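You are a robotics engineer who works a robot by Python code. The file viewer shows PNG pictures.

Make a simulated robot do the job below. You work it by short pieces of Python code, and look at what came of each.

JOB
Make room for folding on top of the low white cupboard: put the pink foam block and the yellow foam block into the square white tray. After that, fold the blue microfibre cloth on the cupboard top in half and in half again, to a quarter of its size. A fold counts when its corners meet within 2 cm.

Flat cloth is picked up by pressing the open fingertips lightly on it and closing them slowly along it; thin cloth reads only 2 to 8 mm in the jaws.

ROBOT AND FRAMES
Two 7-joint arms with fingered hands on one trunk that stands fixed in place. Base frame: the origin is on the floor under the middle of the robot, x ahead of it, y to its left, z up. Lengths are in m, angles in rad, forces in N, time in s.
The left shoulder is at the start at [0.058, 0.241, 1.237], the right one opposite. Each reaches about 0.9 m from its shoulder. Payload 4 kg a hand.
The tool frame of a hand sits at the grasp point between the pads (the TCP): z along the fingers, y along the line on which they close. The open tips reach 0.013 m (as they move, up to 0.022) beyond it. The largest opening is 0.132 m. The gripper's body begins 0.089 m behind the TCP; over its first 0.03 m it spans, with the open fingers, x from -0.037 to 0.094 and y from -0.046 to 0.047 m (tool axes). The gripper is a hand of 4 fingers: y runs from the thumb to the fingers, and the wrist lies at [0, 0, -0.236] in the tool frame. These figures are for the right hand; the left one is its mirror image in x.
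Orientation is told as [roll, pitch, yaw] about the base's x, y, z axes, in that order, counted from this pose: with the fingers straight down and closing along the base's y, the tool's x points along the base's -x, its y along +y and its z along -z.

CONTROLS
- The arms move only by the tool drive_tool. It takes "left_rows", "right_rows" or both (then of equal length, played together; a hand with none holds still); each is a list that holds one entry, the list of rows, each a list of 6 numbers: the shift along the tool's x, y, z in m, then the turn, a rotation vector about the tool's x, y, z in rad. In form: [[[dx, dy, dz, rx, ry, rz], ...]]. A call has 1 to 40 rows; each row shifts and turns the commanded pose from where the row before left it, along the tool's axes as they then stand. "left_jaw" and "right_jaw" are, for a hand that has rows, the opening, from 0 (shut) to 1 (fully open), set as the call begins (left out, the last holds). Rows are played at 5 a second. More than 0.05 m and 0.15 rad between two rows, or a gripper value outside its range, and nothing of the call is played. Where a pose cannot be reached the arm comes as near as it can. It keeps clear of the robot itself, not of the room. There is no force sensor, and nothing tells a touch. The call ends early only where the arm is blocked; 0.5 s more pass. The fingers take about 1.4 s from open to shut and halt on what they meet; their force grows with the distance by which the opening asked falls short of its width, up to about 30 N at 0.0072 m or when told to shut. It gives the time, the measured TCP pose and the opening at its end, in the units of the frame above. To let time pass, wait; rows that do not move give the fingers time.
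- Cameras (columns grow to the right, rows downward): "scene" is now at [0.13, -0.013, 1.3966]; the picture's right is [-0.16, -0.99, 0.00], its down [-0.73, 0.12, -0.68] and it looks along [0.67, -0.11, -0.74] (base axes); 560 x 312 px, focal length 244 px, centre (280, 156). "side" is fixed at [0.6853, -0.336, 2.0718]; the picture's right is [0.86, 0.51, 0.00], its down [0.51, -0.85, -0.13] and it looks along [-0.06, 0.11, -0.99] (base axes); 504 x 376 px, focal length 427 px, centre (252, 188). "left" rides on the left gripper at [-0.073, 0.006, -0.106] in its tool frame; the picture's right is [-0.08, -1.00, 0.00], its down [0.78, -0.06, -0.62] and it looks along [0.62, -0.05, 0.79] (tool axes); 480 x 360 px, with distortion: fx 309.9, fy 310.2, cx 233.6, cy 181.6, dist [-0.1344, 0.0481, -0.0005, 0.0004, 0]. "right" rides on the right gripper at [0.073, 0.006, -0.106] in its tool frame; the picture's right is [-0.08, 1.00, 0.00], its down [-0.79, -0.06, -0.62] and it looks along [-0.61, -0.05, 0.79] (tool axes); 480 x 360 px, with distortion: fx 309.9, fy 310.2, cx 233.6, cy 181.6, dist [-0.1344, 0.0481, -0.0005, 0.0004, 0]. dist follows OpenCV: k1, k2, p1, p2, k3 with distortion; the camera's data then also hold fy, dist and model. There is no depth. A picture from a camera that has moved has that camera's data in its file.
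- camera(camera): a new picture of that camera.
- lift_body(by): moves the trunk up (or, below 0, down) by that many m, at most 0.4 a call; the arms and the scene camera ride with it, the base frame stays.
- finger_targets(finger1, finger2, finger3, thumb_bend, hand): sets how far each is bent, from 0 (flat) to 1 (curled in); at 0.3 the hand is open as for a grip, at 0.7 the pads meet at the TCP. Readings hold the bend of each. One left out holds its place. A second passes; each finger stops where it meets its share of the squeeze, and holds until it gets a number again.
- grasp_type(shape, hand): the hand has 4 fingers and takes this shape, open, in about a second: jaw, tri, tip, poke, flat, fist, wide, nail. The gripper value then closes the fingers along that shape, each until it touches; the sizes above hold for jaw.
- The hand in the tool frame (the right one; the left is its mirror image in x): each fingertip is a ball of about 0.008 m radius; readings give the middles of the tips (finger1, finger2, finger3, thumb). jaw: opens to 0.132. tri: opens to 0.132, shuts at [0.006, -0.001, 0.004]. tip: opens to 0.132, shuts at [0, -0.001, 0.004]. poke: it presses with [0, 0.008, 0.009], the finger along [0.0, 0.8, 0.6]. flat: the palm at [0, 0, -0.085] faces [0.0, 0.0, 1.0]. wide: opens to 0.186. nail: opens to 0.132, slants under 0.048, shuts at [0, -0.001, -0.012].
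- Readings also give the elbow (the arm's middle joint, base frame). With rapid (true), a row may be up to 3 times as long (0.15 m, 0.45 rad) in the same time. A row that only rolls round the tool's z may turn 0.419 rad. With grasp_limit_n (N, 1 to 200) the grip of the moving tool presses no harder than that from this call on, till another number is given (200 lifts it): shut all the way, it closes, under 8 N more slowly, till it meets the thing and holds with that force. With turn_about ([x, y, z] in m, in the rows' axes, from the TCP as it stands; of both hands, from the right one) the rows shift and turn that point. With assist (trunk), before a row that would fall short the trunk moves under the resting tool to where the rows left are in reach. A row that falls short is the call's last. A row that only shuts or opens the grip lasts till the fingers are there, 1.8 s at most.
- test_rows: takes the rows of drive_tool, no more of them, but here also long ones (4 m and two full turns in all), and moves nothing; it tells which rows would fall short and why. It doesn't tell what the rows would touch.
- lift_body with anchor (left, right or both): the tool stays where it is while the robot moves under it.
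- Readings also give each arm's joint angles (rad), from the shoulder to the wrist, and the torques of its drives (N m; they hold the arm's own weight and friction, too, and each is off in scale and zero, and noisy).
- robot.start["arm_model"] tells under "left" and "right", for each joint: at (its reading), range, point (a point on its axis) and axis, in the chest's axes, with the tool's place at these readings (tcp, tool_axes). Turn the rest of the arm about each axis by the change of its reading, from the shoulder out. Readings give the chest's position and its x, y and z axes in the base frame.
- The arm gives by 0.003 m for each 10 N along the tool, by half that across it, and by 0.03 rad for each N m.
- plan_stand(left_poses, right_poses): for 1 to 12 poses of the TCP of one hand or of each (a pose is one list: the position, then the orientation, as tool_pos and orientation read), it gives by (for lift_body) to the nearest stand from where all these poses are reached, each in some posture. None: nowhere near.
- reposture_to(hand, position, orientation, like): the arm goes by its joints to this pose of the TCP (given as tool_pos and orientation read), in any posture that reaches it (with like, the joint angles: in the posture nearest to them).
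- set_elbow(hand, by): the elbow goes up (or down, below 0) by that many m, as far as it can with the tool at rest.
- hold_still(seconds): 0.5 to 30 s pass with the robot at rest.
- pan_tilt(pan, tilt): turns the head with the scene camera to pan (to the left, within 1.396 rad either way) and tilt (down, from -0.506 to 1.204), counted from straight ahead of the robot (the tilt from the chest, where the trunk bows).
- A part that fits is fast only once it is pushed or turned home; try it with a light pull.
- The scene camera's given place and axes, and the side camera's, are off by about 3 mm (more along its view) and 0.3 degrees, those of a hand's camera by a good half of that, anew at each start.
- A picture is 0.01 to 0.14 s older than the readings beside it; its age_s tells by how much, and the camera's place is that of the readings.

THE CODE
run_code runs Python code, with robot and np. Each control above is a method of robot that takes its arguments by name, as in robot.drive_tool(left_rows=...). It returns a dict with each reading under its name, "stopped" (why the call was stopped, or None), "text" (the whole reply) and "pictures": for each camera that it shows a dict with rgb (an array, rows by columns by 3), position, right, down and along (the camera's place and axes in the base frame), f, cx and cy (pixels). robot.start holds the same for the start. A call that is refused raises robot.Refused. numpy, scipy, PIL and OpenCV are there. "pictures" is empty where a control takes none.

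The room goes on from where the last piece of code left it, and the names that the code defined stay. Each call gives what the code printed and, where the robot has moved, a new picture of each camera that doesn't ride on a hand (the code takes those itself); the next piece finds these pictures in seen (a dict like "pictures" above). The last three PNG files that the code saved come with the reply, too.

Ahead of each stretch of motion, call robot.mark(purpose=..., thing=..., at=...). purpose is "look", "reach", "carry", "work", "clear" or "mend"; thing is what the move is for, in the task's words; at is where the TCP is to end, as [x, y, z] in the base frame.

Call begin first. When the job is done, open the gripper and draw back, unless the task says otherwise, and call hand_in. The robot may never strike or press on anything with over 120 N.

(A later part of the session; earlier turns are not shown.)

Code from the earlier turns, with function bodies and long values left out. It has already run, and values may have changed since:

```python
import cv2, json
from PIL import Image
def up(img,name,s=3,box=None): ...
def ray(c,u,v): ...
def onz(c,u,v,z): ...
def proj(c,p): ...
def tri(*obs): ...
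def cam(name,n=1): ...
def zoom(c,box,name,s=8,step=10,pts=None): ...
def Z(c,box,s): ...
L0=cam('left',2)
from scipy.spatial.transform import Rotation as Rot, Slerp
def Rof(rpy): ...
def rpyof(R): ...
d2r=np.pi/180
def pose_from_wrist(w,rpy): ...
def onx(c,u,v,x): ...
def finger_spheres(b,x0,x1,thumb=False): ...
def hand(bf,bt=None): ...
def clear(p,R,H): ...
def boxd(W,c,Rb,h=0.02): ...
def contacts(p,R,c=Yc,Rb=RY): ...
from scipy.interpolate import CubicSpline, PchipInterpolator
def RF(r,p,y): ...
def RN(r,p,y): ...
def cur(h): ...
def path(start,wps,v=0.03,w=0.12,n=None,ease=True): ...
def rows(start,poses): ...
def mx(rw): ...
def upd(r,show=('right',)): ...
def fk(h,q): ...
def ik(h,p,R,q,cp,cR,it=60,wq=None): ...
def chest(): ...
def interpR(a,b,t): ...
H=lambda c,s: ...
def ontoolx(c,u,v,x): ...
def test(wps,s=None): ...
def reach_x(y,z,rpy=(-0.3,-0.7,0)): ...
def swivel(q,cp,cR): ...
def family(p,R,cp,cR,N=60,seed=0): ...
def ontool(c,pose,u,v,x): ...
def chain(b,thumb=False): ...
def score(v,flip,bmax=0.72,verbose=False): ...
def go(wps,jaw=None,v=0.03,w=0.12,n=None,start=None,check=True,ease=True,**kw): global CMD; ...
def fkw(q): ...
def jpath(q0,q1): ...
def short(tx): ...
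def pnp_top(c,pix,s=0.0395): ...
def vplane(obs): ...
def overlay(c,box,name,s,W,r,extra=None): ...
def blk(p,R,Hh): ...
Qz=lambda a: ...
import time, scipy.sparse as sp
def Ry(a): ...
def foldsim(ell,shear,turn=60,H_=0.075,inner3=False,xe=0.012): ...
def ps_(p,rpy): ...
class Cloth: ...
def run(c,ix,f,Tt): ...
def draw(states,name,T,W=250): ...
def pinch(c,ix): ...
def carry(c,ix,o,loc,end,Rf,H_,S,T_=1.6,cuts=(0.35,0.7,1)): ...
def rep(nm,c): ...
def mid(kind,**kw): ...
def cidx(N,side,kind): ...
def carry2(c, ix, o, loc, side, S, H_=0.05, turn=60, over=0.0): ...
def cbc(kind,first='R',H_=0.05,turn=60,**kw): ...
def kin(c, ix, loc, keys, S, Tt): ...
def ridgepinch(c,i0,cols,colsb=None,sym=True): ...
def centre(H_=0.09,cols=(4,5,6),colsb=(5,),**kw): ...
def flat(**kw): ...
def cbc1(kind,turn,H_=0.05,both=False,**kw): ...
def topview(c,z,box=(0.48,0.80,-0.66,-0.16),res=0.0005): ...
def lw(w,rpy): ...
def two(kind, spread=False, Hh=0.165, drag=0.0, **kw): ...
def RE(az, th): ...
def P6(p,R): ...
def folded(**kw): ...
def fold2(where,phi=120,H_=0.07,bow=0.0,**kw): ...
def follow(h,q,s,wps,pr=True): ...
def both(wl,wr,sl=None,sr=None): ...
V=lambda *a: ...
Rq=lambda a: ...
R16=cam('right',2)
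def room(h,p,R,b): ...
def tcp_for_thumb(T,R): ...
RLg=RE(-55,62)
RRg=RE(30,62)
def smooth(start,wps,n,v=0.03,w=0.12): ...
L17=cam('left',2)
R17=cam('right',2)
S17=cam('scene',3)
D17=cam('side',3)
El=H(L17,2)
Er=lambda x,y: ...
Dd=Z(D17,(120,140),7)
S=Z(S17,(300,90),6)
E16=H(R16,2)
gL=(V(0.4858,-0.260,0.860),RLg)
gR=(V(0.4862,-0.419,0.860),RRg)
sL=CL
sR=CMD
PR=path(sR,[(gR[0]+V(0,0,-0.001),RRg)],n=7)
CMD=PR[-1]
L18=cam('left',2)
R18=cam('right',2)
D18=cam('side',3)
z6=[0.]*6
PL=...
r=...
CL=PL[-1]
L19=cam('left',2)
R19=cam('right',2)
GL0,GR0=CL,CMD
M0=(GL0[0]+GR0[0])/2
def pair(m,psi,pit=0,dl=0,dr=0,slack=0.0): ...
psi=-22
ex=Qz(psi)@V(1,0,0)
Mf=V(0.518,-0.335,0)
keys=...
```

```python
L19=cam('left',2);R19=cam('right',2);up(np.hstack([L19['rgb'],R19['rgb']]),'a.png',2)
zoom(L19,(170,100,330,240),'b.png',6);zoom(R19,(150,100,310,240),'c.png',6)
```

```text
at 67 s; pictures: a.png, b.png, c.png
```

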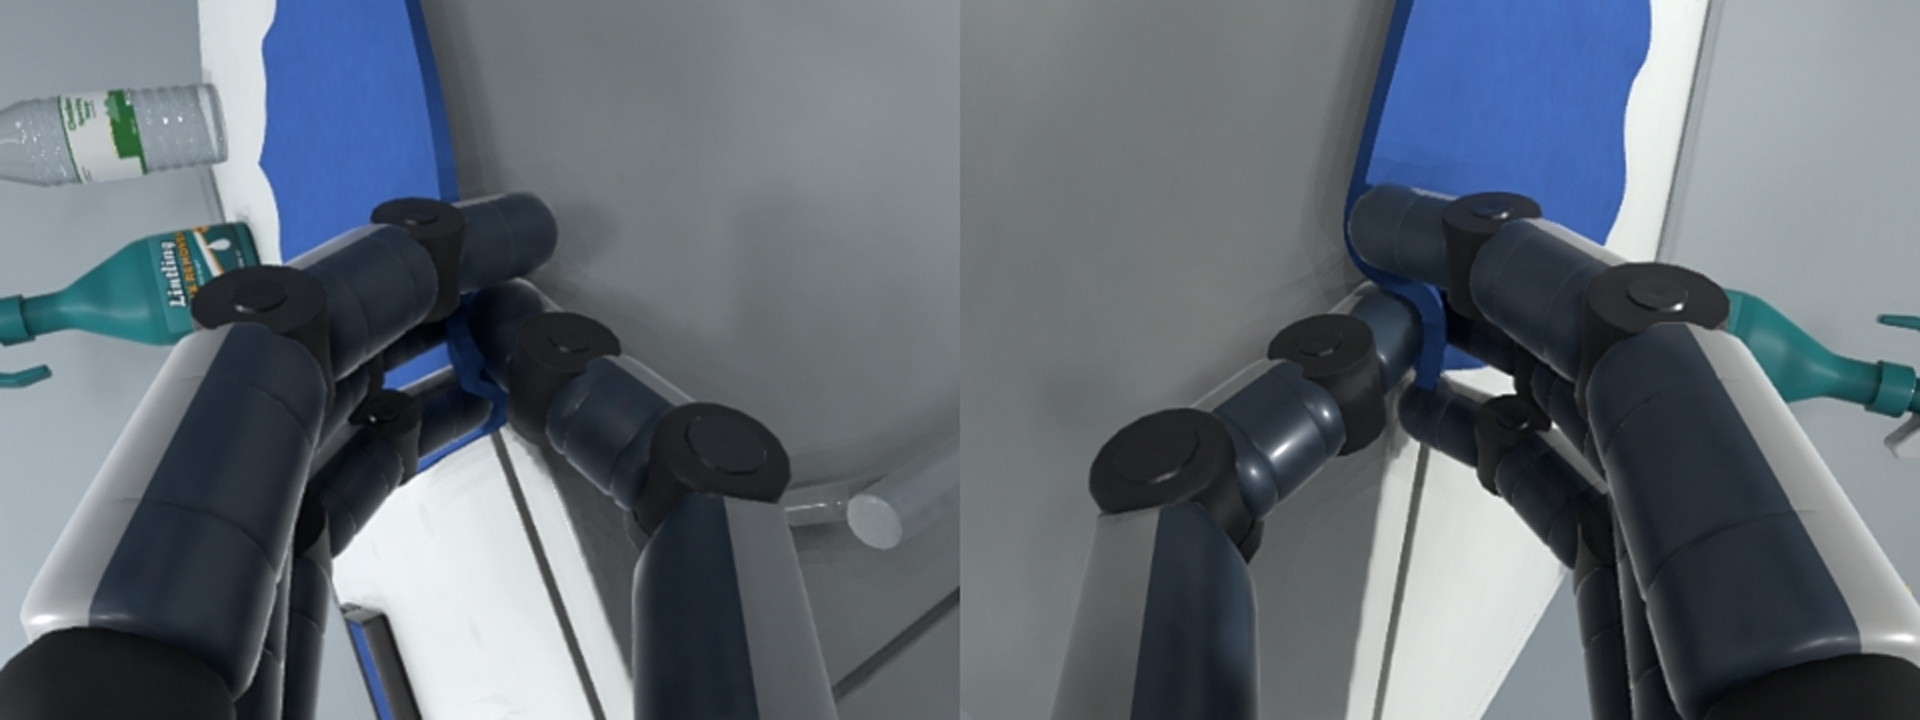

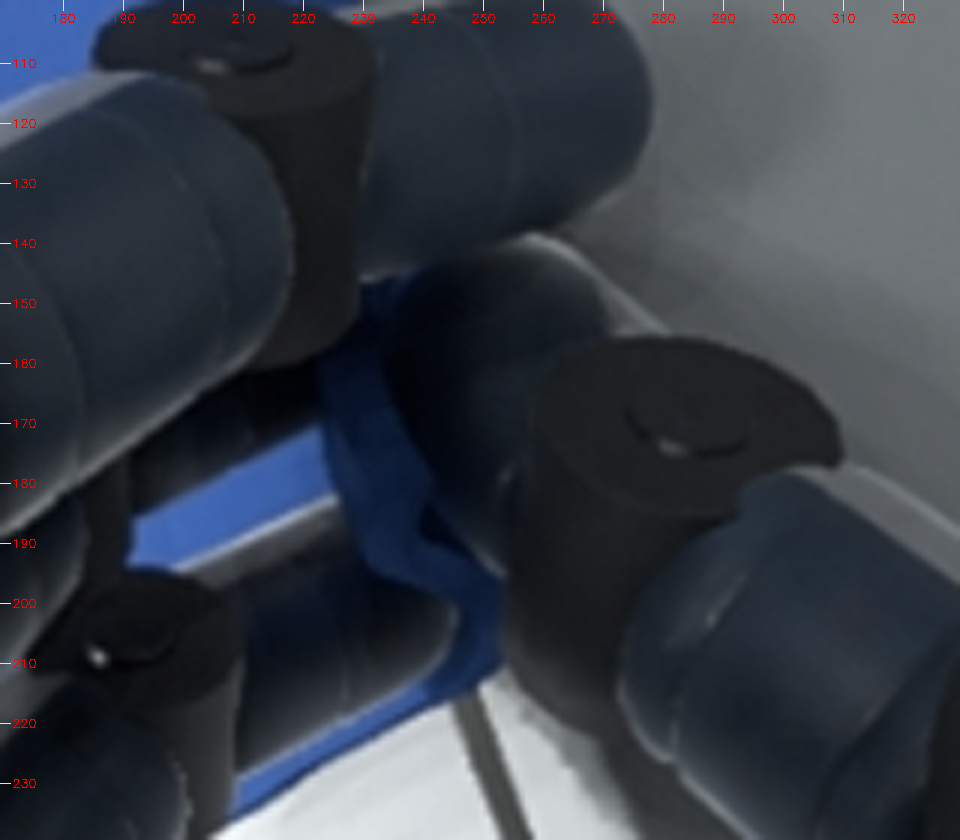

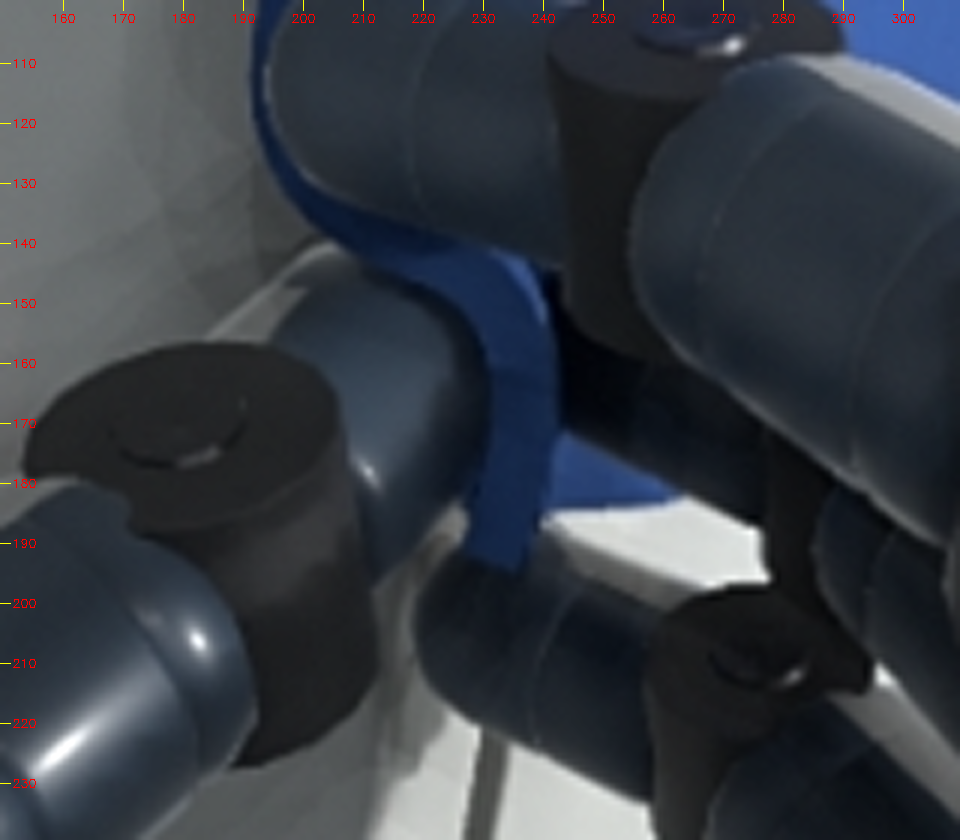

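```python
def go2(keys,n,jl=None,jr=None,check=True,ease=True):
    global CL,CMD
    # both hands share one time law, taken from the midpoint's path
    K=[(CL,CMD)]+[tuple(k) for k in keys]
    seg=[max(np.linalg.norm((K[i+1][0][0]+K[i+1][1][0]-K[i][0][0]-K[i][1][0])/2),1e-3) for i in range(len(K)-1)];s_=np.r_[0,np.cumsum(seg)]
    wt=np.ones(n)
    if ease and n>=5: wt[[0,-1]]=0.35;wt[[1,-2]]=0.75
    t=np.clip(np.cumsum(wt)/wt.sum()*s_[-1],0,s_[-1]);P_=[]
    for h in (0,1):
        fp=PchipInterpolator(s_,[k[h][0] for k in K]);fr=Slerp(s_,Rot.from_matrix([k[h][1] for k in K]));P_.append([(fp(a),fr(a).as_matrix()) for a in t])
    rl,rr=rows(CL,P_[0]),rows(CMD,P_[1]);print(mx(rl),mx(rr))
    tx=robot.test_rows(left_rows=[rl],right_rows=[rr])['text']
    if 'fall short' in tx: print('NOT RUN',tx);return
    kw={}
    if jl is not None: kw['left_jaw']=jl
    if jr is not None: kw['right_jaw']=jr
    r=upd(robot.drive_tool(left_rows=[rl],right_rows=[rr],**kw),('left','right'));CL,CMD=P_[0][-1],P_[1][-1]
    print('err',(cur('left')[0]-CL[0]).round(4),(cur('right')[0]-CMD[0]).round(4));return r
def look(sb=(300,20,540,230),db=(140,140,290,290)):
    global Lc,Rc,Sc,Dc,Sz,Dz,Lz,Rz
    time.sleep(0.3)
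    Lc=cam('left',2);Rc=cam('right',2);Sc=cam('scene',3);Dc=cam('side',3)
    up(np.hstack([Lc['rgb'],Rc['rgb']]),'a.png',2);zoom(Sc,sb,'b.png',6);zoom(Dc,db,'c.png',7)
    Sz=Z(Sc,sb[:2],6);Dz=Z(Dc,db[:2],7);Lz=H(Lc,2);Rz=(lambda c:(lambda x,y:H(c,2)(x-960,y)))(Rc)
sl=0.004
keys=[pair(M0+V(0.008,0,0.05),-3,slack=sl),pair(V(0.51,-0.335,0.98),-15,8,slack=sl),pair(Mf-0.025*ex+V(0,0,1.048),psi,12,slack=sl)]
robot.mark(purpose='work',thing='blue microfibre cloth',at=[0.488,-0.408,0.887])
r=go2(keys,12)
print(r['left_fingertips'],r['right_fingertips'])
look()
```

```text
(12, np.float64(0.021), np.float64(0.065)) (12, np.float64(0.02), np.float64(0.065))
t 70.1 stopped None
left [0.5233, -0.2542, 1.0503] [  55.3   -9.6 -166.3] gap 0.0 bend [0.76, 0.67, 0.76, 0.7] 
  q [2.833, -0.119, 0.86, 1.7, 0.979, -0.295, -1.487] elbow [0.3585, 0.179, 1.3416] 
  tq [11.78, 7.57, 3.01, -5.14, 0.07, -0.17, 0.33]
right [0.4661, -0.3964, 1.0472] [ 51.9   5.6 -82.5] gap 0.0002 bend [0.76, 0.69, 0.75, 0.7] 
  q [2.492, 1.977, 1.616, 2.51, -1.559, -1.234, 0.506] elbow [0.0469, -0.565, 1.0274] 
  tq [1.88, -6.48, 4.43, -2.28, -0.19, 0.84, -0.07]
err [-0.0003  0.      0.0023] [ 0.0001  0.0006 -0.0008]
[[-0.0229, -0.0081, 0.0012], [0.0002, 0.0104, 0.0081], [0.0235, -0.0071, 0.0005], [0.0001, -0.0058, 0.0044]] [[0.0228, -0.0061, 0.0025], [-0.0003, 0.0088, 0.0069], [-0.0231, -0.0035, 0.0026], [0.0001, -0.0087, 0.0038]]
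at 72 s; pictures: scene, side, a.png, b.png, c.png
```

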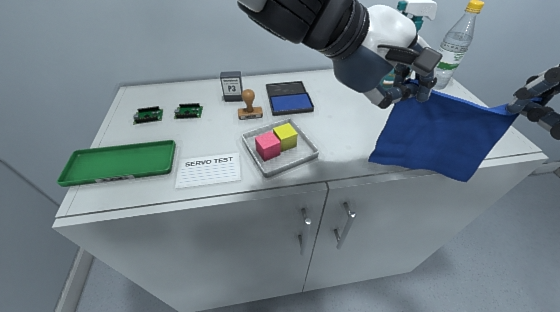

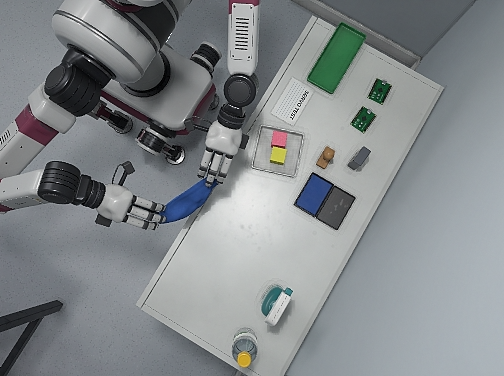

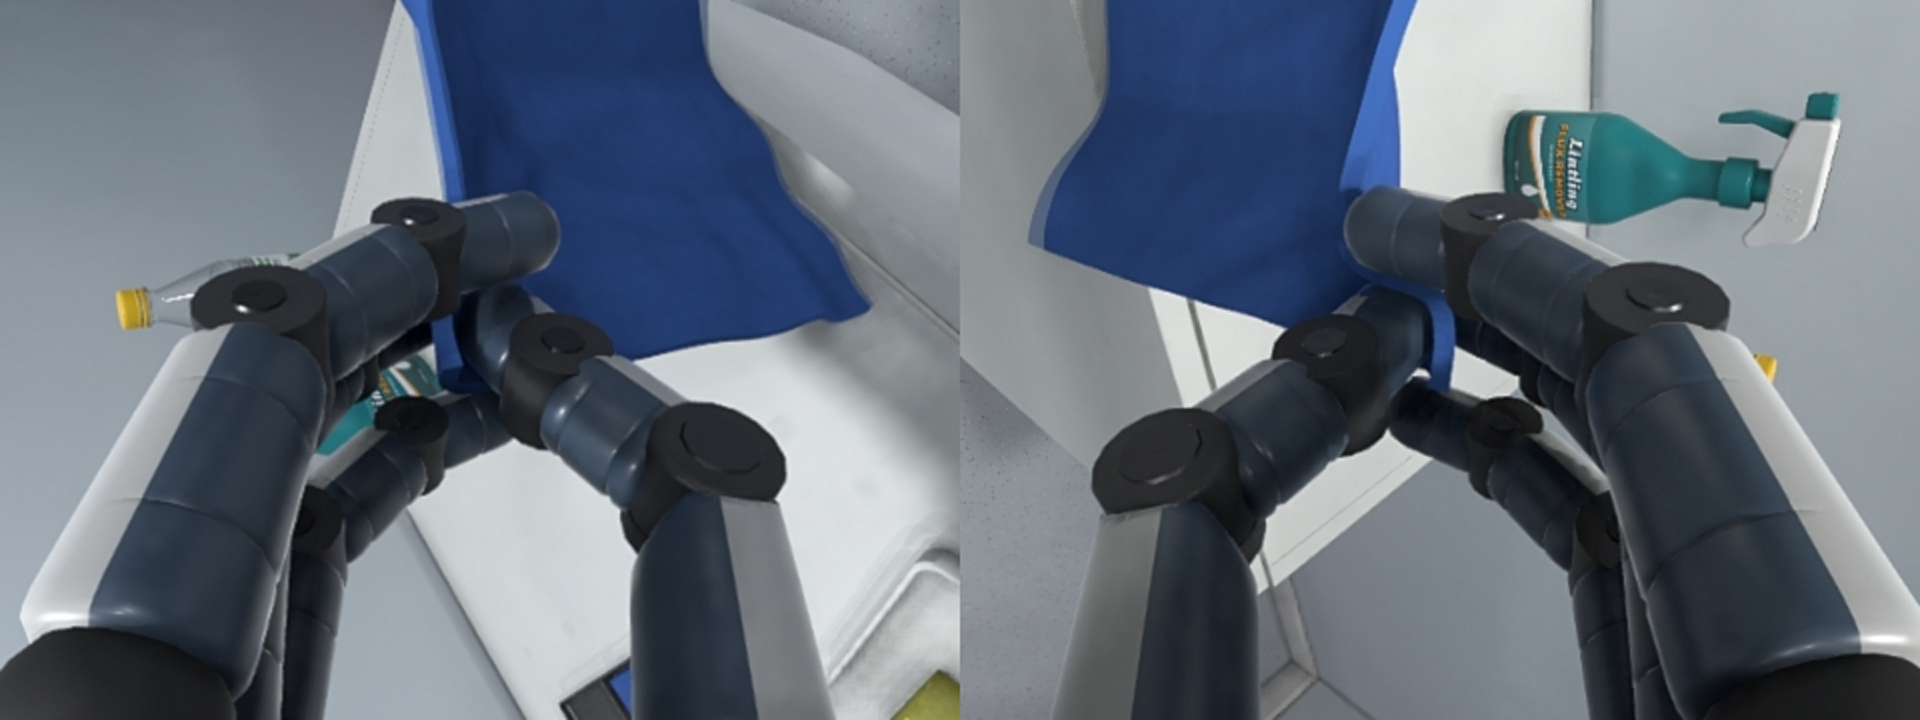

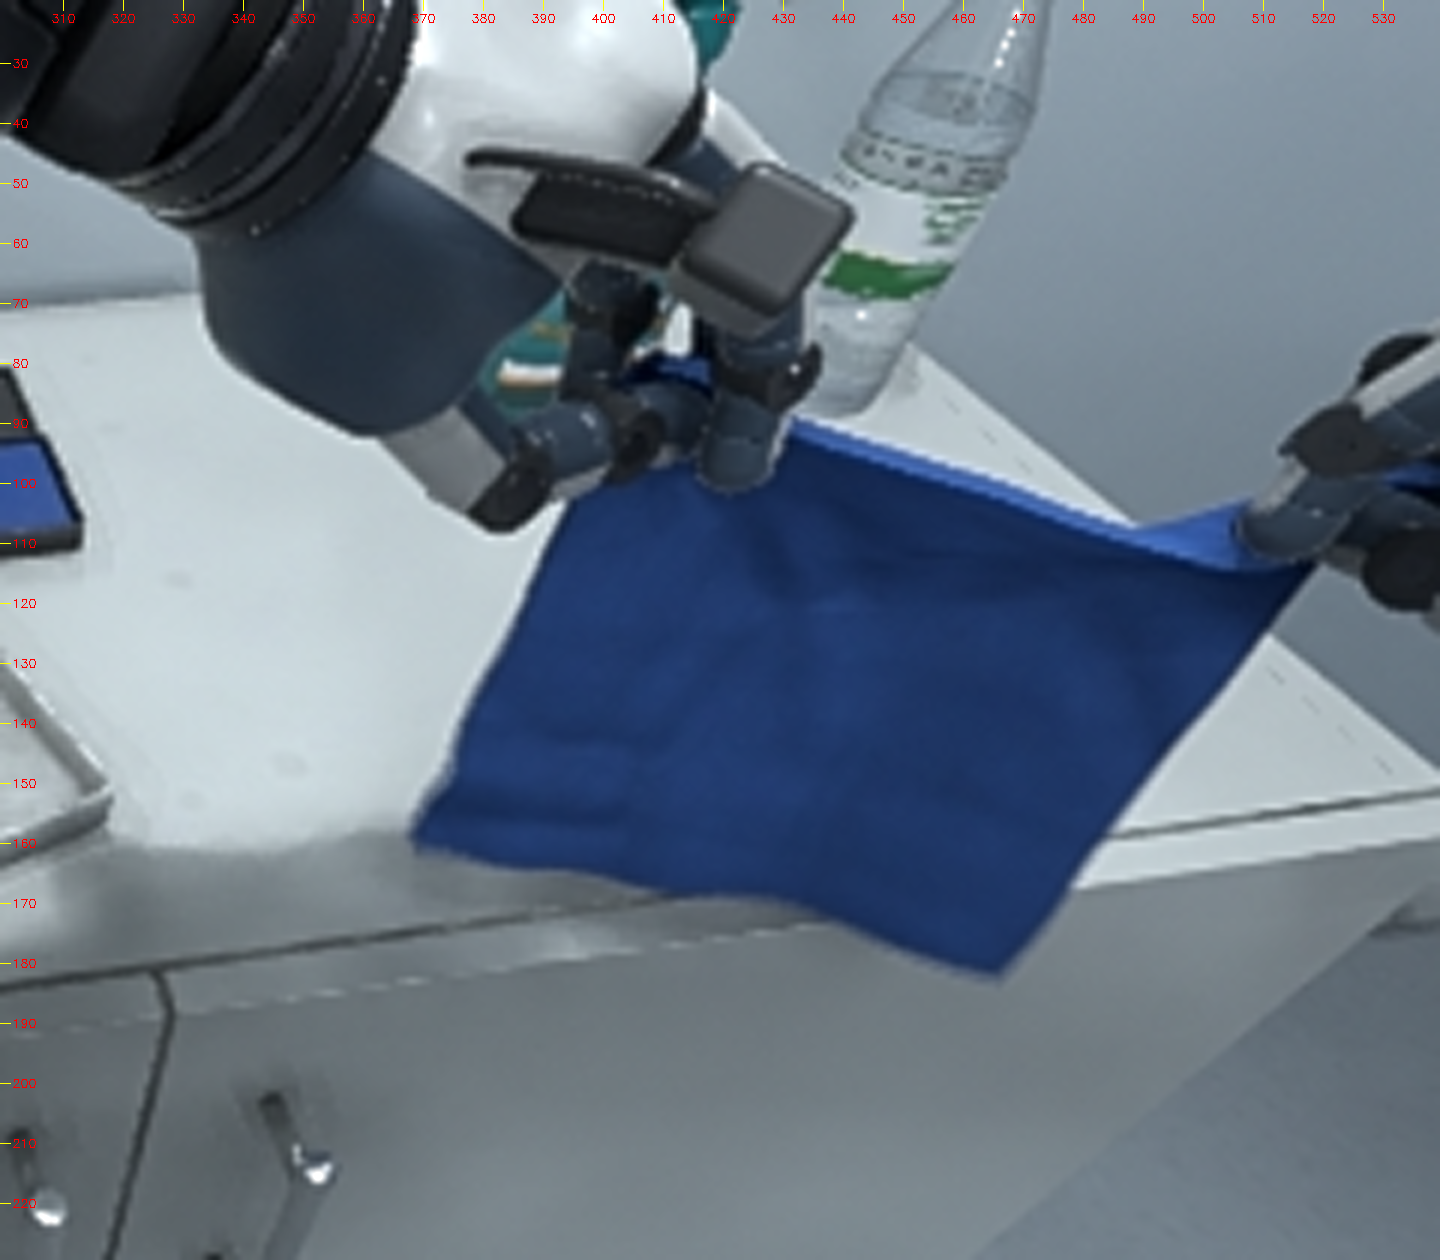

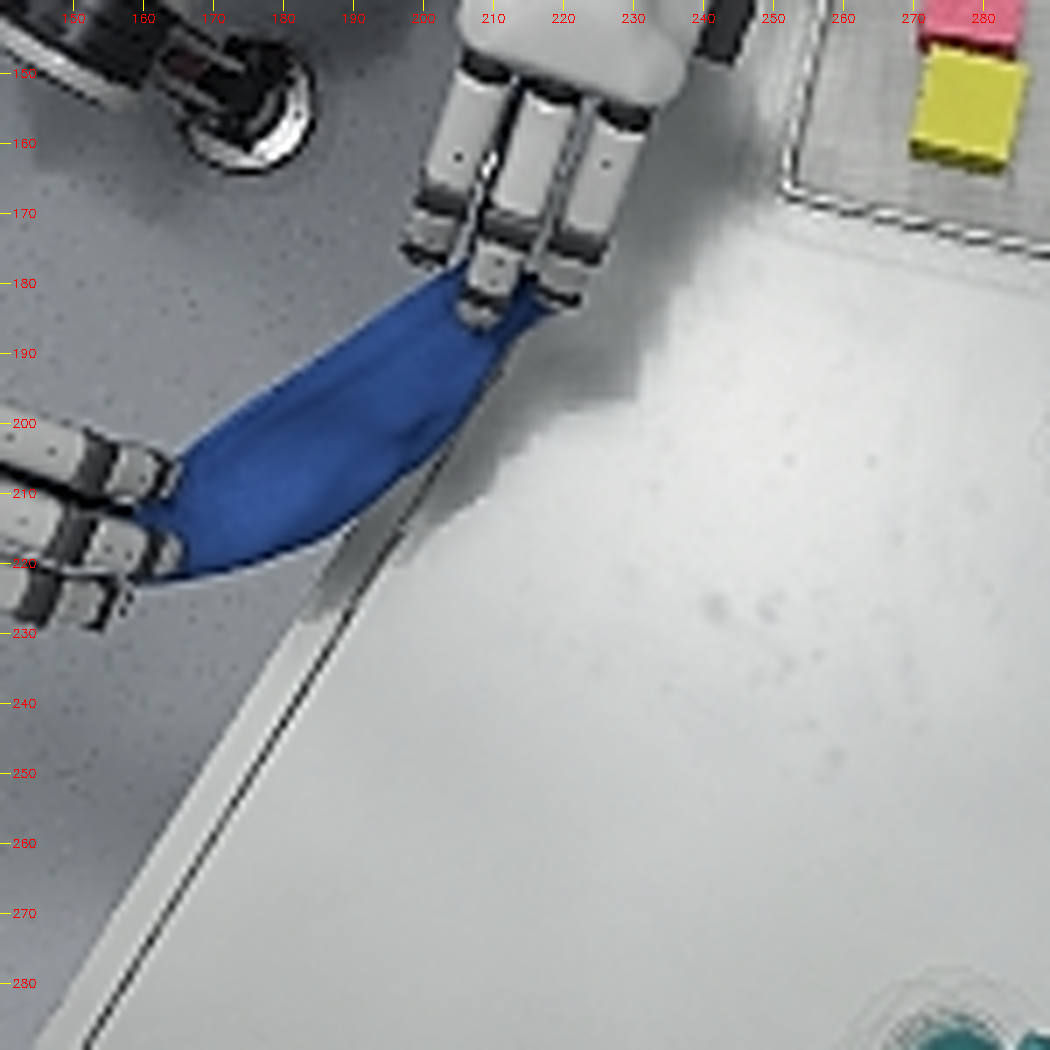

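```python
bl=tri(Lz(872,305),Sz(413,848));br=tri(Rz(1036,243),Sz(1002,980));print(bl,br)
print('xi',(bl[0]-Mf)@ex,(br[0]-Mf)@ex,'lat',(bl[0]-Mf)@(Qz(psi)@V(0,1,0)),(br[0]-Mf)@(Qz(psi)@V(0,1,0)))
# 2D check of the lay-down for a few stiffnesses
def lay2d(ell,mu,keys,L=0.175,n=22,ang=-35):
    h=L/n;x=np.c_[np.full(n+1,keys[0][0]),keys[0][1]-h*np.arange(n+1)];v=np.zeros_like(x);dt=1.2e-4;ks=9.81/h*3000;kb=9.81*ell**3/h**4;out=[]
    d0=h*np.array([np.cos(ang*d2r),np.sin(ang*d2r)]);x[1:]+=d0-[0,-h]
    for (a,b) in zip([keys[0]]+keys[:-1],keys):
        N_=int(0.7/dt)
        for k in range(N_):
            p=np.array(a)+(np.array(b)-a)*(k+1)/N_
            d=np.diff(x,axis=0);l=np.hypot(*d.T);u=d/l[:,None];f=np.zeros_like(x);t=(ks*(l-h)+200*(np.diff(v,axis=0)*u).sum(1))[:,None]*u;f[:-1]+=t;f[1:]-=t
            th=np.arctan2(u[:-1,0]*u[1:,1]-u[:-1,1]*u[1:,0],(u[:-1]*u[1:]).sum(1));M=np.r_[0,kb*h*th,0];sh=(M[1:]-M[:-1])[:,None]*np.c_[-u[:,1],u[:,0]];f[1:]+=sh;f[:-1]-=sh
            f[:,1]-=9.81;v+=dt*(f-8*v);jn=np.maximum(0,-x[:,1]/dt-v[:,1]);v[:,1]+=jn;v[:,0]=np.sign(v[:,0])*np.maximum(0,np.abs(v[:,0])-mu*jn)
            v[0]=(p-x[0])/dt;v[1]=(p+d0-x[1])/dt;x+=dt*v
        out.append(x.copy())
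    return out
im=np.full((900,1500,3),255,np.uint8)
keys2=[(-0.025,0.19),(0.0,0.16),(0.04,0.13),(0.095,0.095),(0.06,0.06),(0.008,0.03)]
for i,ell in enumerate((0.014,0.019,0.025)):
  for j,mu in enumerate((0.35,0.8)):
    o=lay2d(ell,mu,keys2);print(ell,mu,[round(a[-1,0],3) for a in o])
    for a in o: cv2.polylines(im,[(a*[2000,-2000]+[130+500*i,420+450*j]).astype(np.int32)],False,(0,0,200),2)
Image.fromarray(im).save('a.png')
```

```text
(array([ 0.5163, -0.2286,  0.8954]), [0.0006, 0.0006]) (array([ 0.4492, -0.3962,  0.8769]), [0.0015, 0.0015])
xi -0.041434354092216616 -0.0408643256771412 lat 0.09801553091709914 -0.08251658552650212
0.014 0.35 [np.float64(-0.017), np.float64(-0.007), np.float64(-0.008), np.float64(-0.007), np.float64(-0.007), np.float64(-0.007)]
0.014 0.8 [np.float64(-0.017), np.float64(-0.007), np.float64(-0.007), np.float64(-0.007), np.float64(-0.007), np.float64(-0.007)]
0.019 0.35 [np.float64(-0.015), np.float64(-0.005), np.float64(-0.005), np.float64(-0.005), np.float64(-0.005), np.float64(-0.005)]
0.019 0.8 [np.float64(-0.015), np.float64(-0.005), np.float64(-0.005), np.float64(-0.005), np.float64(-0.005), np.float64(-0.005)]
0.025 0.35 [np.float64(-0.013), np.float64(-0.001), np.float64(-0.002), np.float64(-0.002), np.float64(-0.001), np.float64(-0.001)]
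0.025 0.8 [np.float64(-0.013), np.float64(-0.001), np.float64(-0.001), np.float64(-0.001), np.float64(-0.001), np.float64(-0.001)]
at 72 s; pictures: a.png
```

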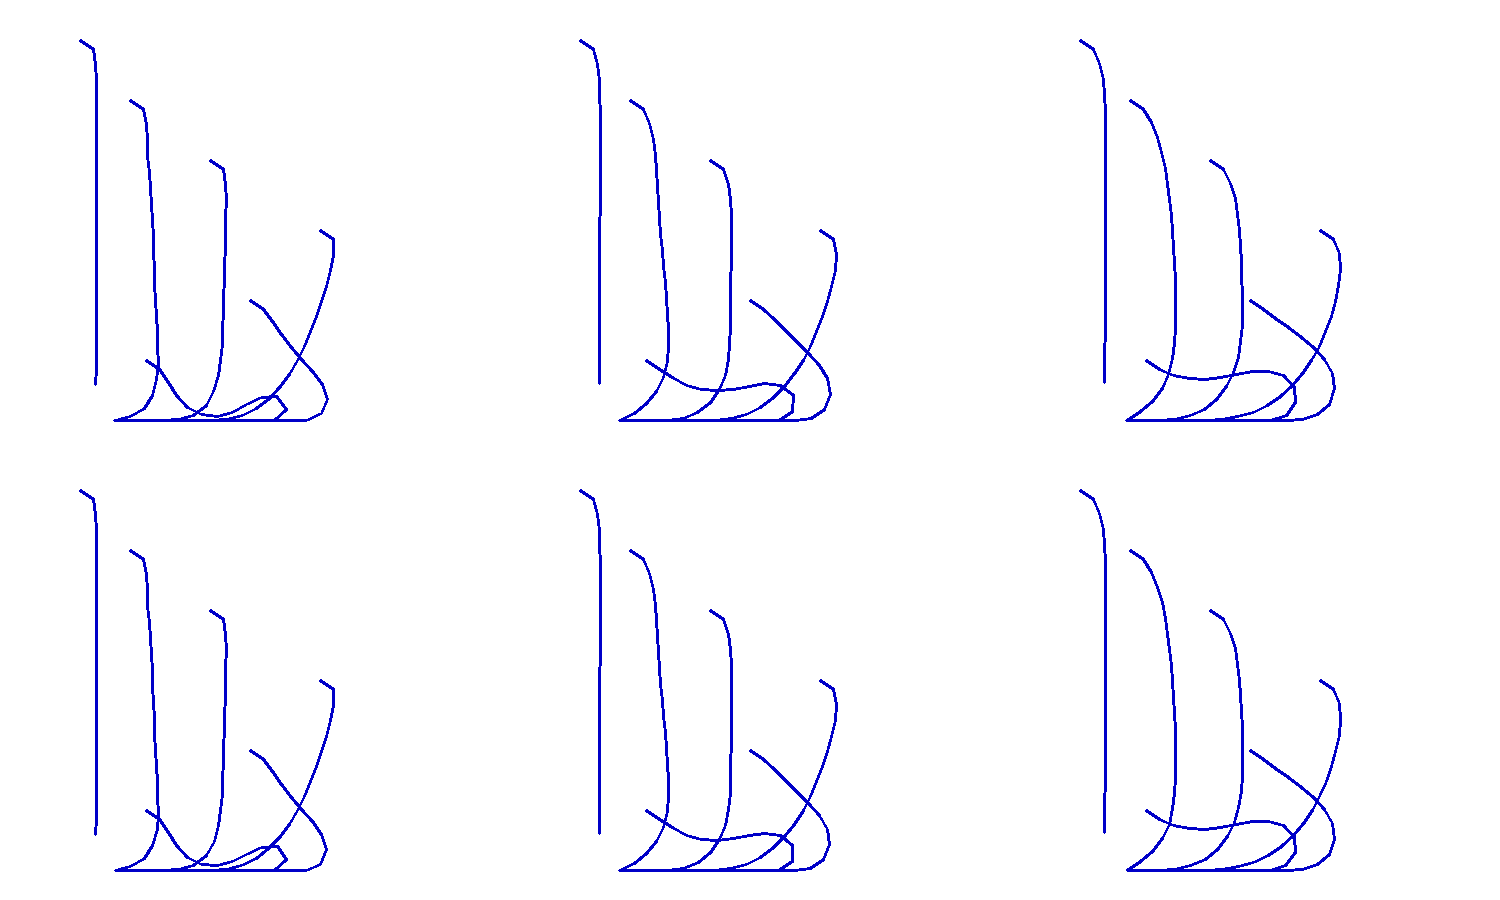

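```python
K=lambda xi,z,pit=10,lat=0.0,dpsi=0:pair(Mf+xi*ex+lat*(Qz(psi)@V(0,1,0))+V(0,0,z),psi+dpsi,pit,slack=sl)
r=go2([K(-0.012,1.018,12),K(0.03,0.985,12),K(0.082,0.948,10)],11)
look()
```

```text
(11, np.float64(0.017), np.float64(0.009)) (11, np.float64(0.017), np.float64(0.009))
t 76.1 stopped None
left [0.6229, -0.295, 0.9485] [  56.4   -8.1 -166.4] gap 0.0 bend [0.77, 0.67, 0.76, 0.7] 
  q [2.313, -0.161, 0.984, 1.258, 0.002, -0.279, -0.911] elbow [0.4541, 0.1612, 1.1954] 
  tq [15.61, 4.8, 4.16, -3.94, 0.11, 0.31, 0.32]
right [0.5667, -0.435, 0.9467] [ 53.4   4.6 -82.6] gap 0.0002 bend [0.76, 0.69, 0.76, 0.7] 
  q [2.351, 1.847, 1.23, 2.272, -1.895, -0.803, 0.456] elbow [0.0853, -0.5802, 1.0456] 
  tq [4.32, -4.5, 6.63, -0.11, -0.22, 0.8, -0.02]
err [ 0.0001 -0.0007  0.0005] [ 0.0015  0.0021 -0.0013]
at 76 s; pictures: scene, side, a.png, b.png, c.png
```

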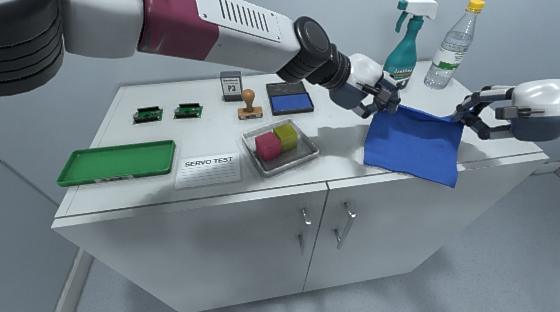

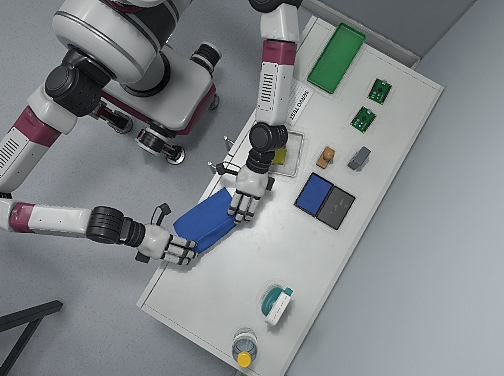

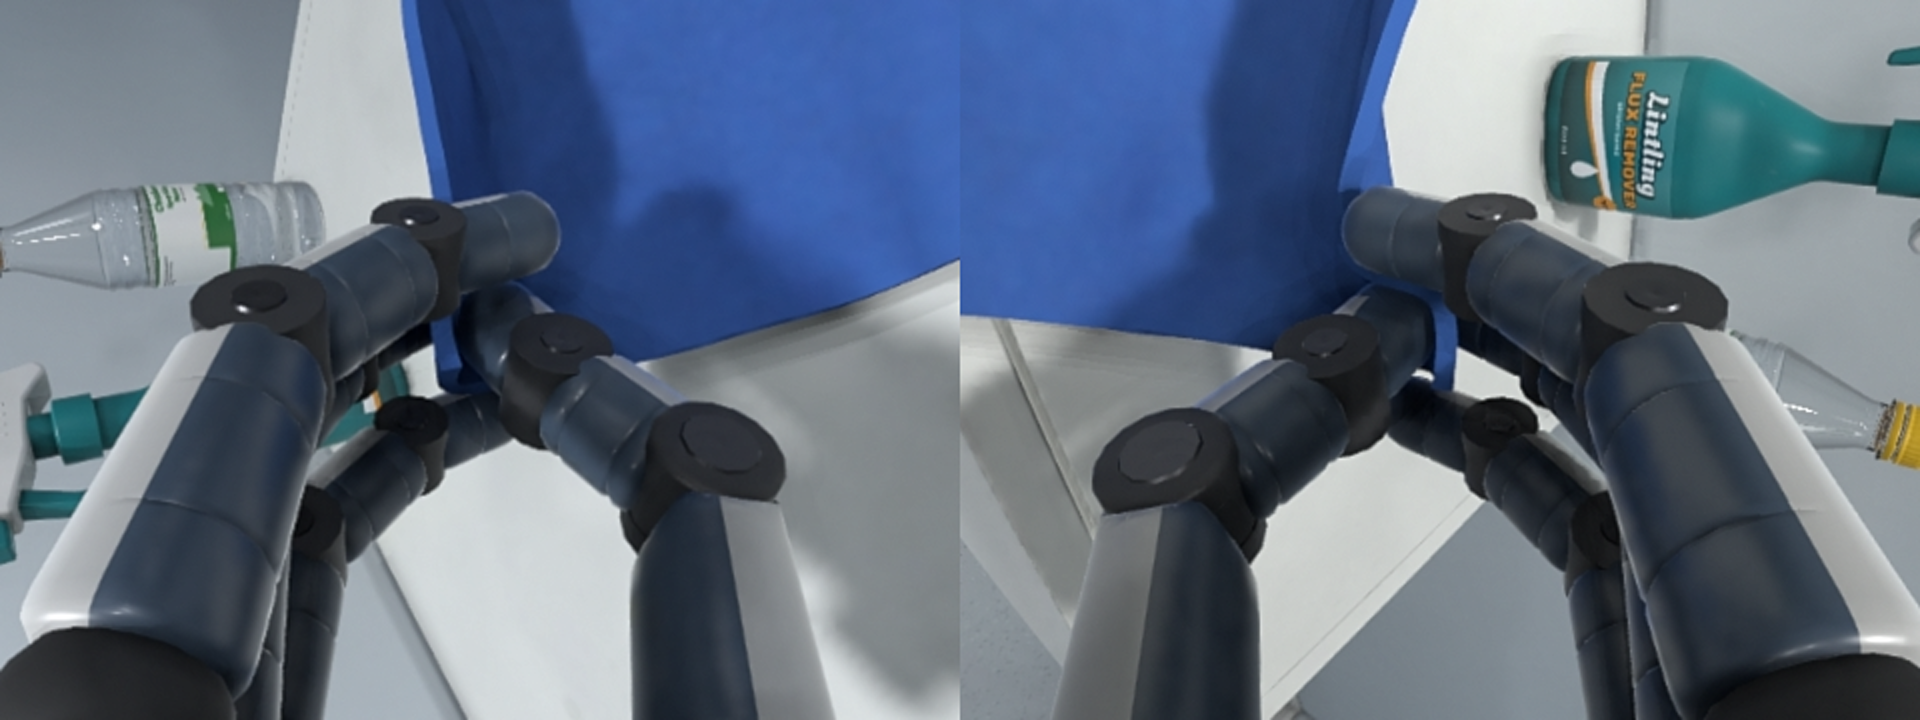

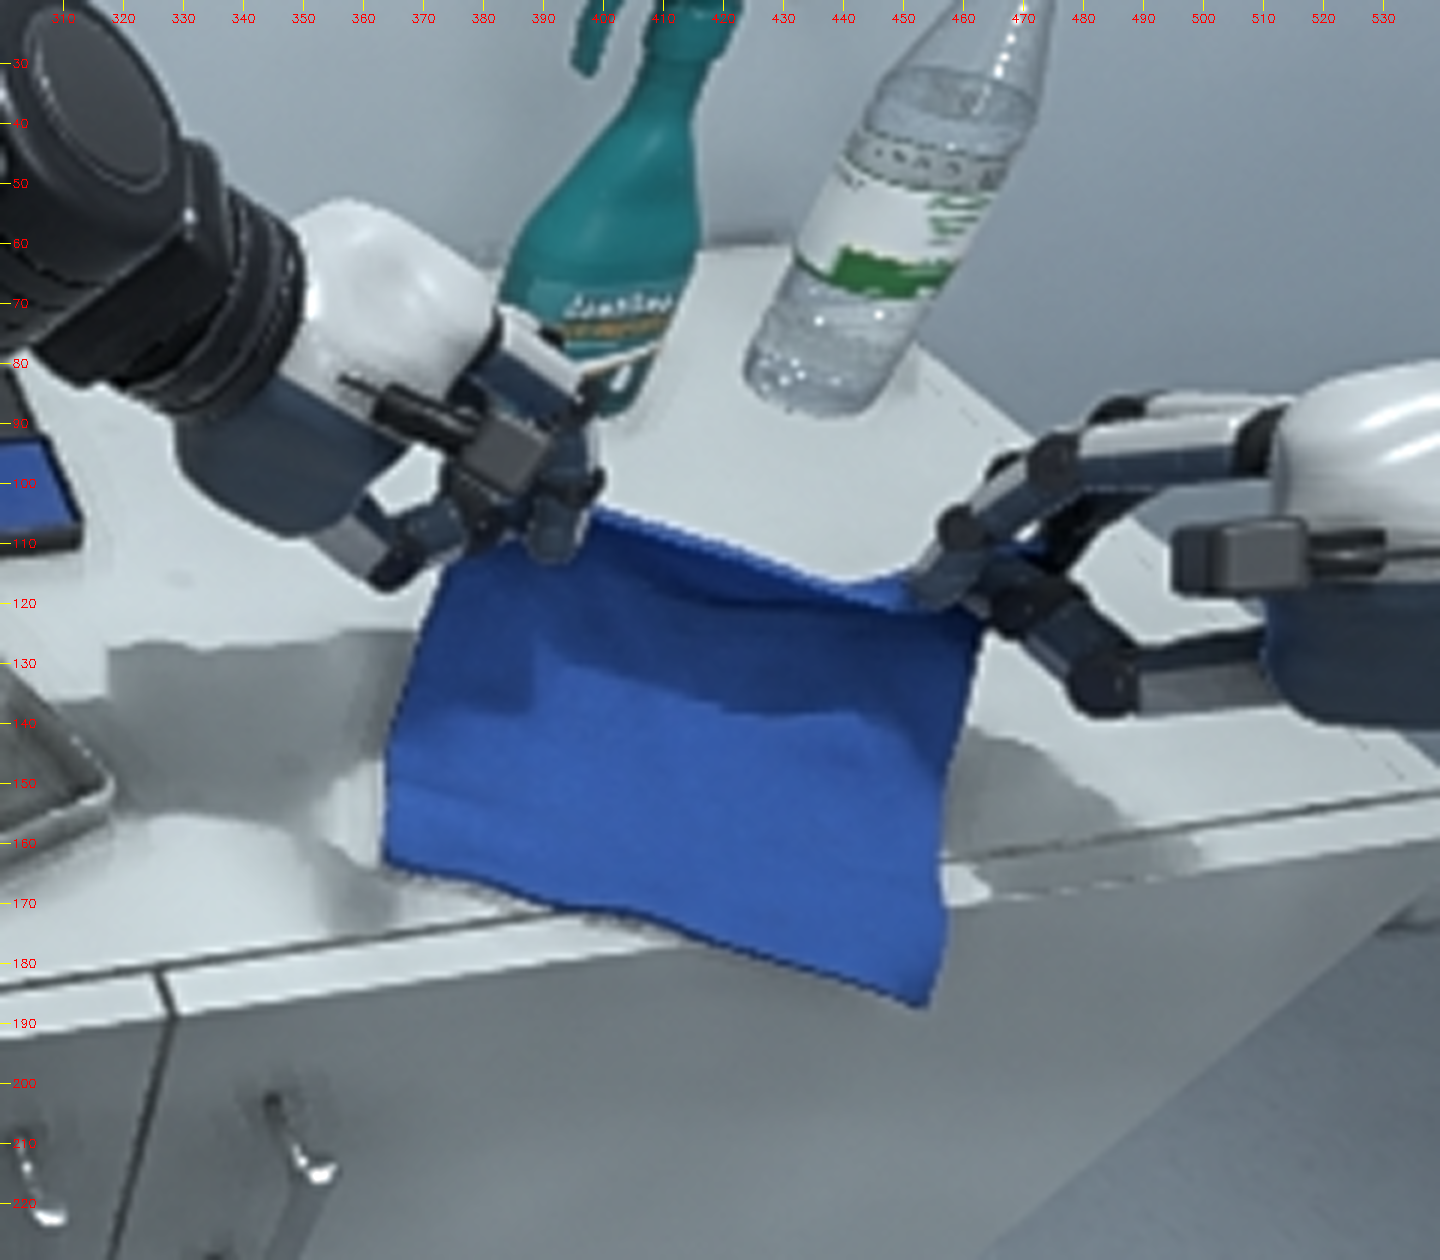

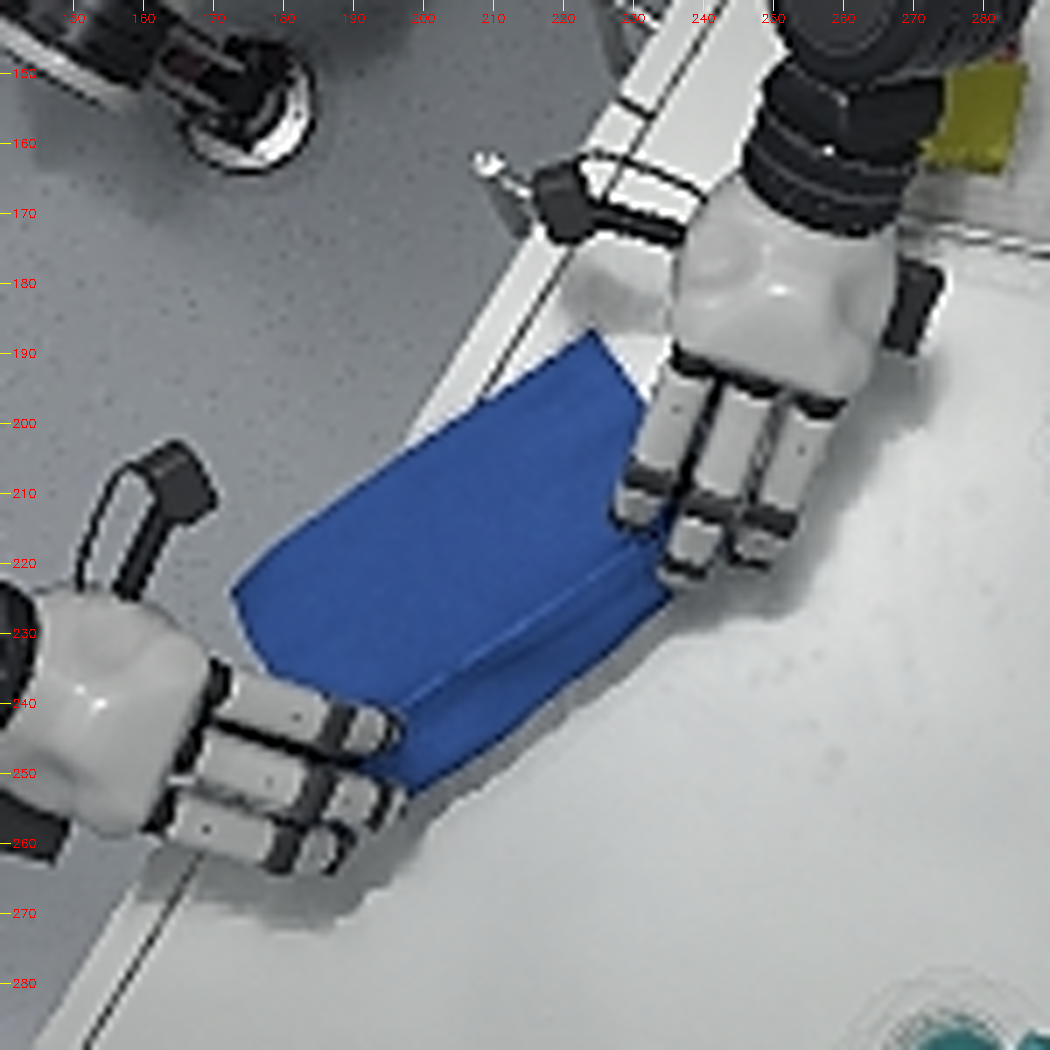

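```python
bl=tri(Sz(383,860),Dz(592,327));br=tri(Sz(927,1008),Dz(230,594));print(bl,br)
ey=Qz(psi)@V(0,1,0)
print('xi',(bl[0]-Mf)@ex,(br[0]-Mf)@ex,'lat',(bl[0]-Mf)@ey,(br[0]-Mf)@ey,'len',np.linalg.norm(bl[0]-br[0]))
# same measure for known points, to see the bias of scene+side
print('bias check NR earlier', tri(Z(S17,(300,90),6)(996,531),Z(D17,(120,140),7)(357,651)),'vs hand cams (0.4786,-0.4347,0.849)')
print('right edge crossing',tri(Sz(943,861),Rz(997,320)))
for p in (cur('left')[0],cur('right')[0]): print('tcp xi,lat',(p-Mf)@ex,(p-Mf)@ey)
zoom(Lc,(190,130,290,220),'b.png',9);zoom(Rc,(190,130,290,220),'c.png',9)
```

```text
(array([ 0.5387, -0.2382,  0.8616]), [0.0026, 0.0026]) (array([ 0.4659, -0.4073,  0.8364]), [0.0032, 0.0032])
xi -0.017069212453127848 -0.021222222118959227 lat 0.0975057536057744 -0.08655239620214773 len 0.1858216618158389
bias check NR earlier (array([ 0.4756, -0.4293,  0.8512]), [0.0023, 0.0023]) vs hand cams (0.4786,-0.4347,0.849)
right edge crossing (array([ 0.5136, -0.4351,  0.8528]), [0.0012, 0.0012])
tcp xi,lat 0.08227732260741949 0.0763835858320007
tcp xi,lat 0.08261451305899371 -0.07447504435732381
at 76 s; pictures: b.png, c.png
```

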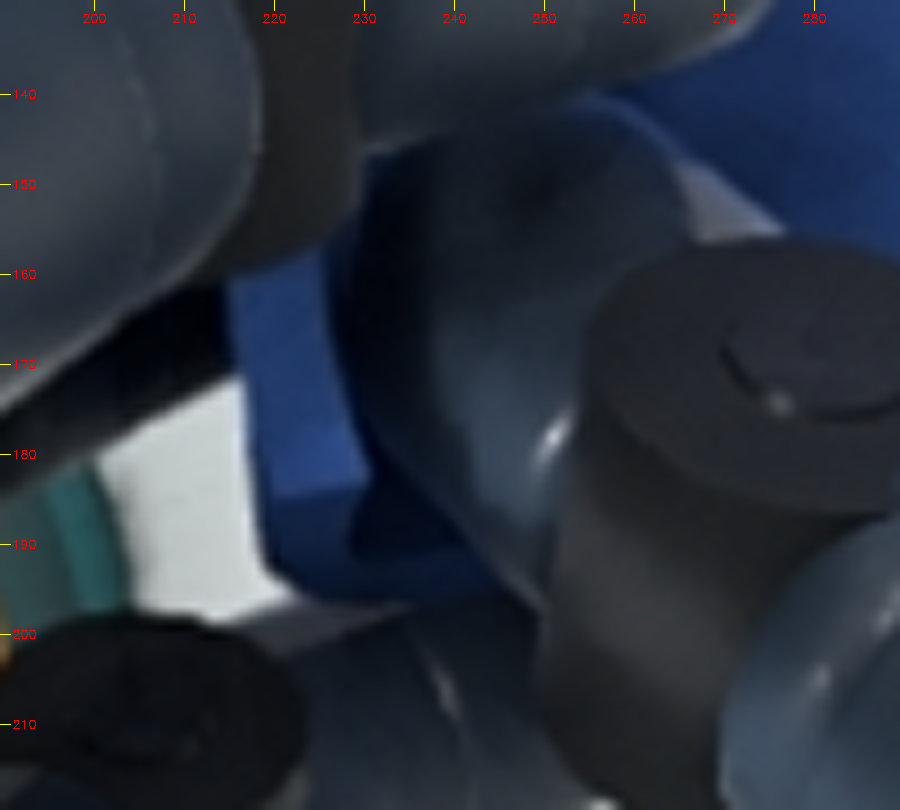

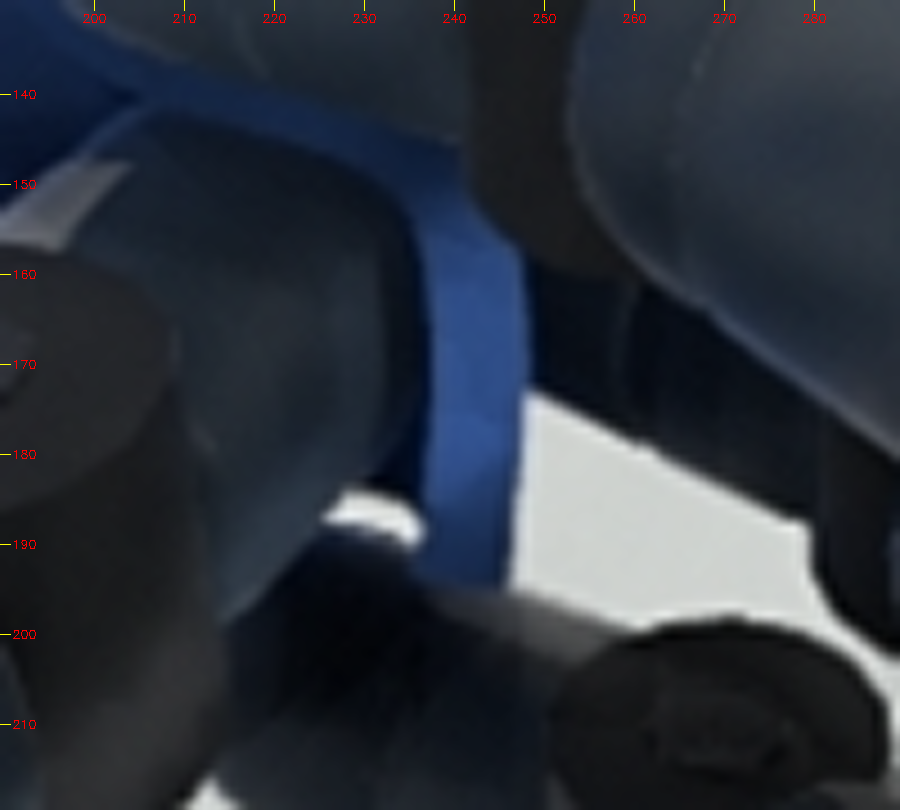

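```python
def K2(xi,zl,zr,pit,lat,dpsi,dl,dr=0):
    k=pair(Mf+xi*ex+lat*ey,psi+dpsi,pit,dl,dr,slack=sl);k[0][0][2]=zl;k[1][0][2]=zr;return k
# a positive turn about the tool's x points the fingers more downward
print((RLg@Rot.from_euler('x',8*d2r).as_matrix())[:,2].round(2),RLg[:,2].round(2))
keys=[K2(0.068,0.927,0.925,8,0.001,-1,3),K2(0.03,0.903,0.897,5,0.002,-2.5,7),K2(-0.003,0.888,0.878,3,0.002,-3.4,11,2)]
for k in keys: print(k[0][0].round(3),k[1][0].round(3),np.round(room('left',*k[0],0.7),3),np.round(room('right',*k[1],0.7),3))
r=go2(keys,10)
look()
```

```text
[ 0.46 -0.66 -0.59] [ 0.51 -0.72 -0.47]
[ 0.611 -0.289  0.927] [ 0.551 -0.43   0.925] [0.046 0.16  0.039] [0.043 0.234 0.255]
[ 0.578 -0.274  0.903] [ 0.515 -0.414  0.897] [0.023 0.121 0.023] [0.015 0.199 0.244]
[ 0.549 -0.262  0.888] [ 0.483 -0.402  0.878] [0.009 0.092 0.024] [0.011 0.184 0.242]
(10, np.float64(0.013), np.float64(0.024)) (10, np.float64(0.014), np.float64(0.02))
NOT RUN right hand would fall short: row 8, 9, 10 (row 8: joint 4 at its end (1 is at the shoulder); short by 0.012 m and 0.0 rad; the last pose is in reach with the trunk moved by 0.05 m; with assist the robot looks for a place from which the rows are in reach)
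left fingertips at the last pose, as now bent (base frame): [[0.526, -0.262, 0.883], [0.552, -0.275, 0.892], [0.572, -0.255, 0.882], [0.549, -0.262, 0.882]]
right fingertips at the last pose, as now bent (base frame): [[0.48, -0.378, 0.871], [0.495, -0.401, 0.881], [0.484, -0.424, 0.87], [0.483, -0.401, 0.868]]
at 76 s; pictures: scene, side, a.png, b.png, c.png
```

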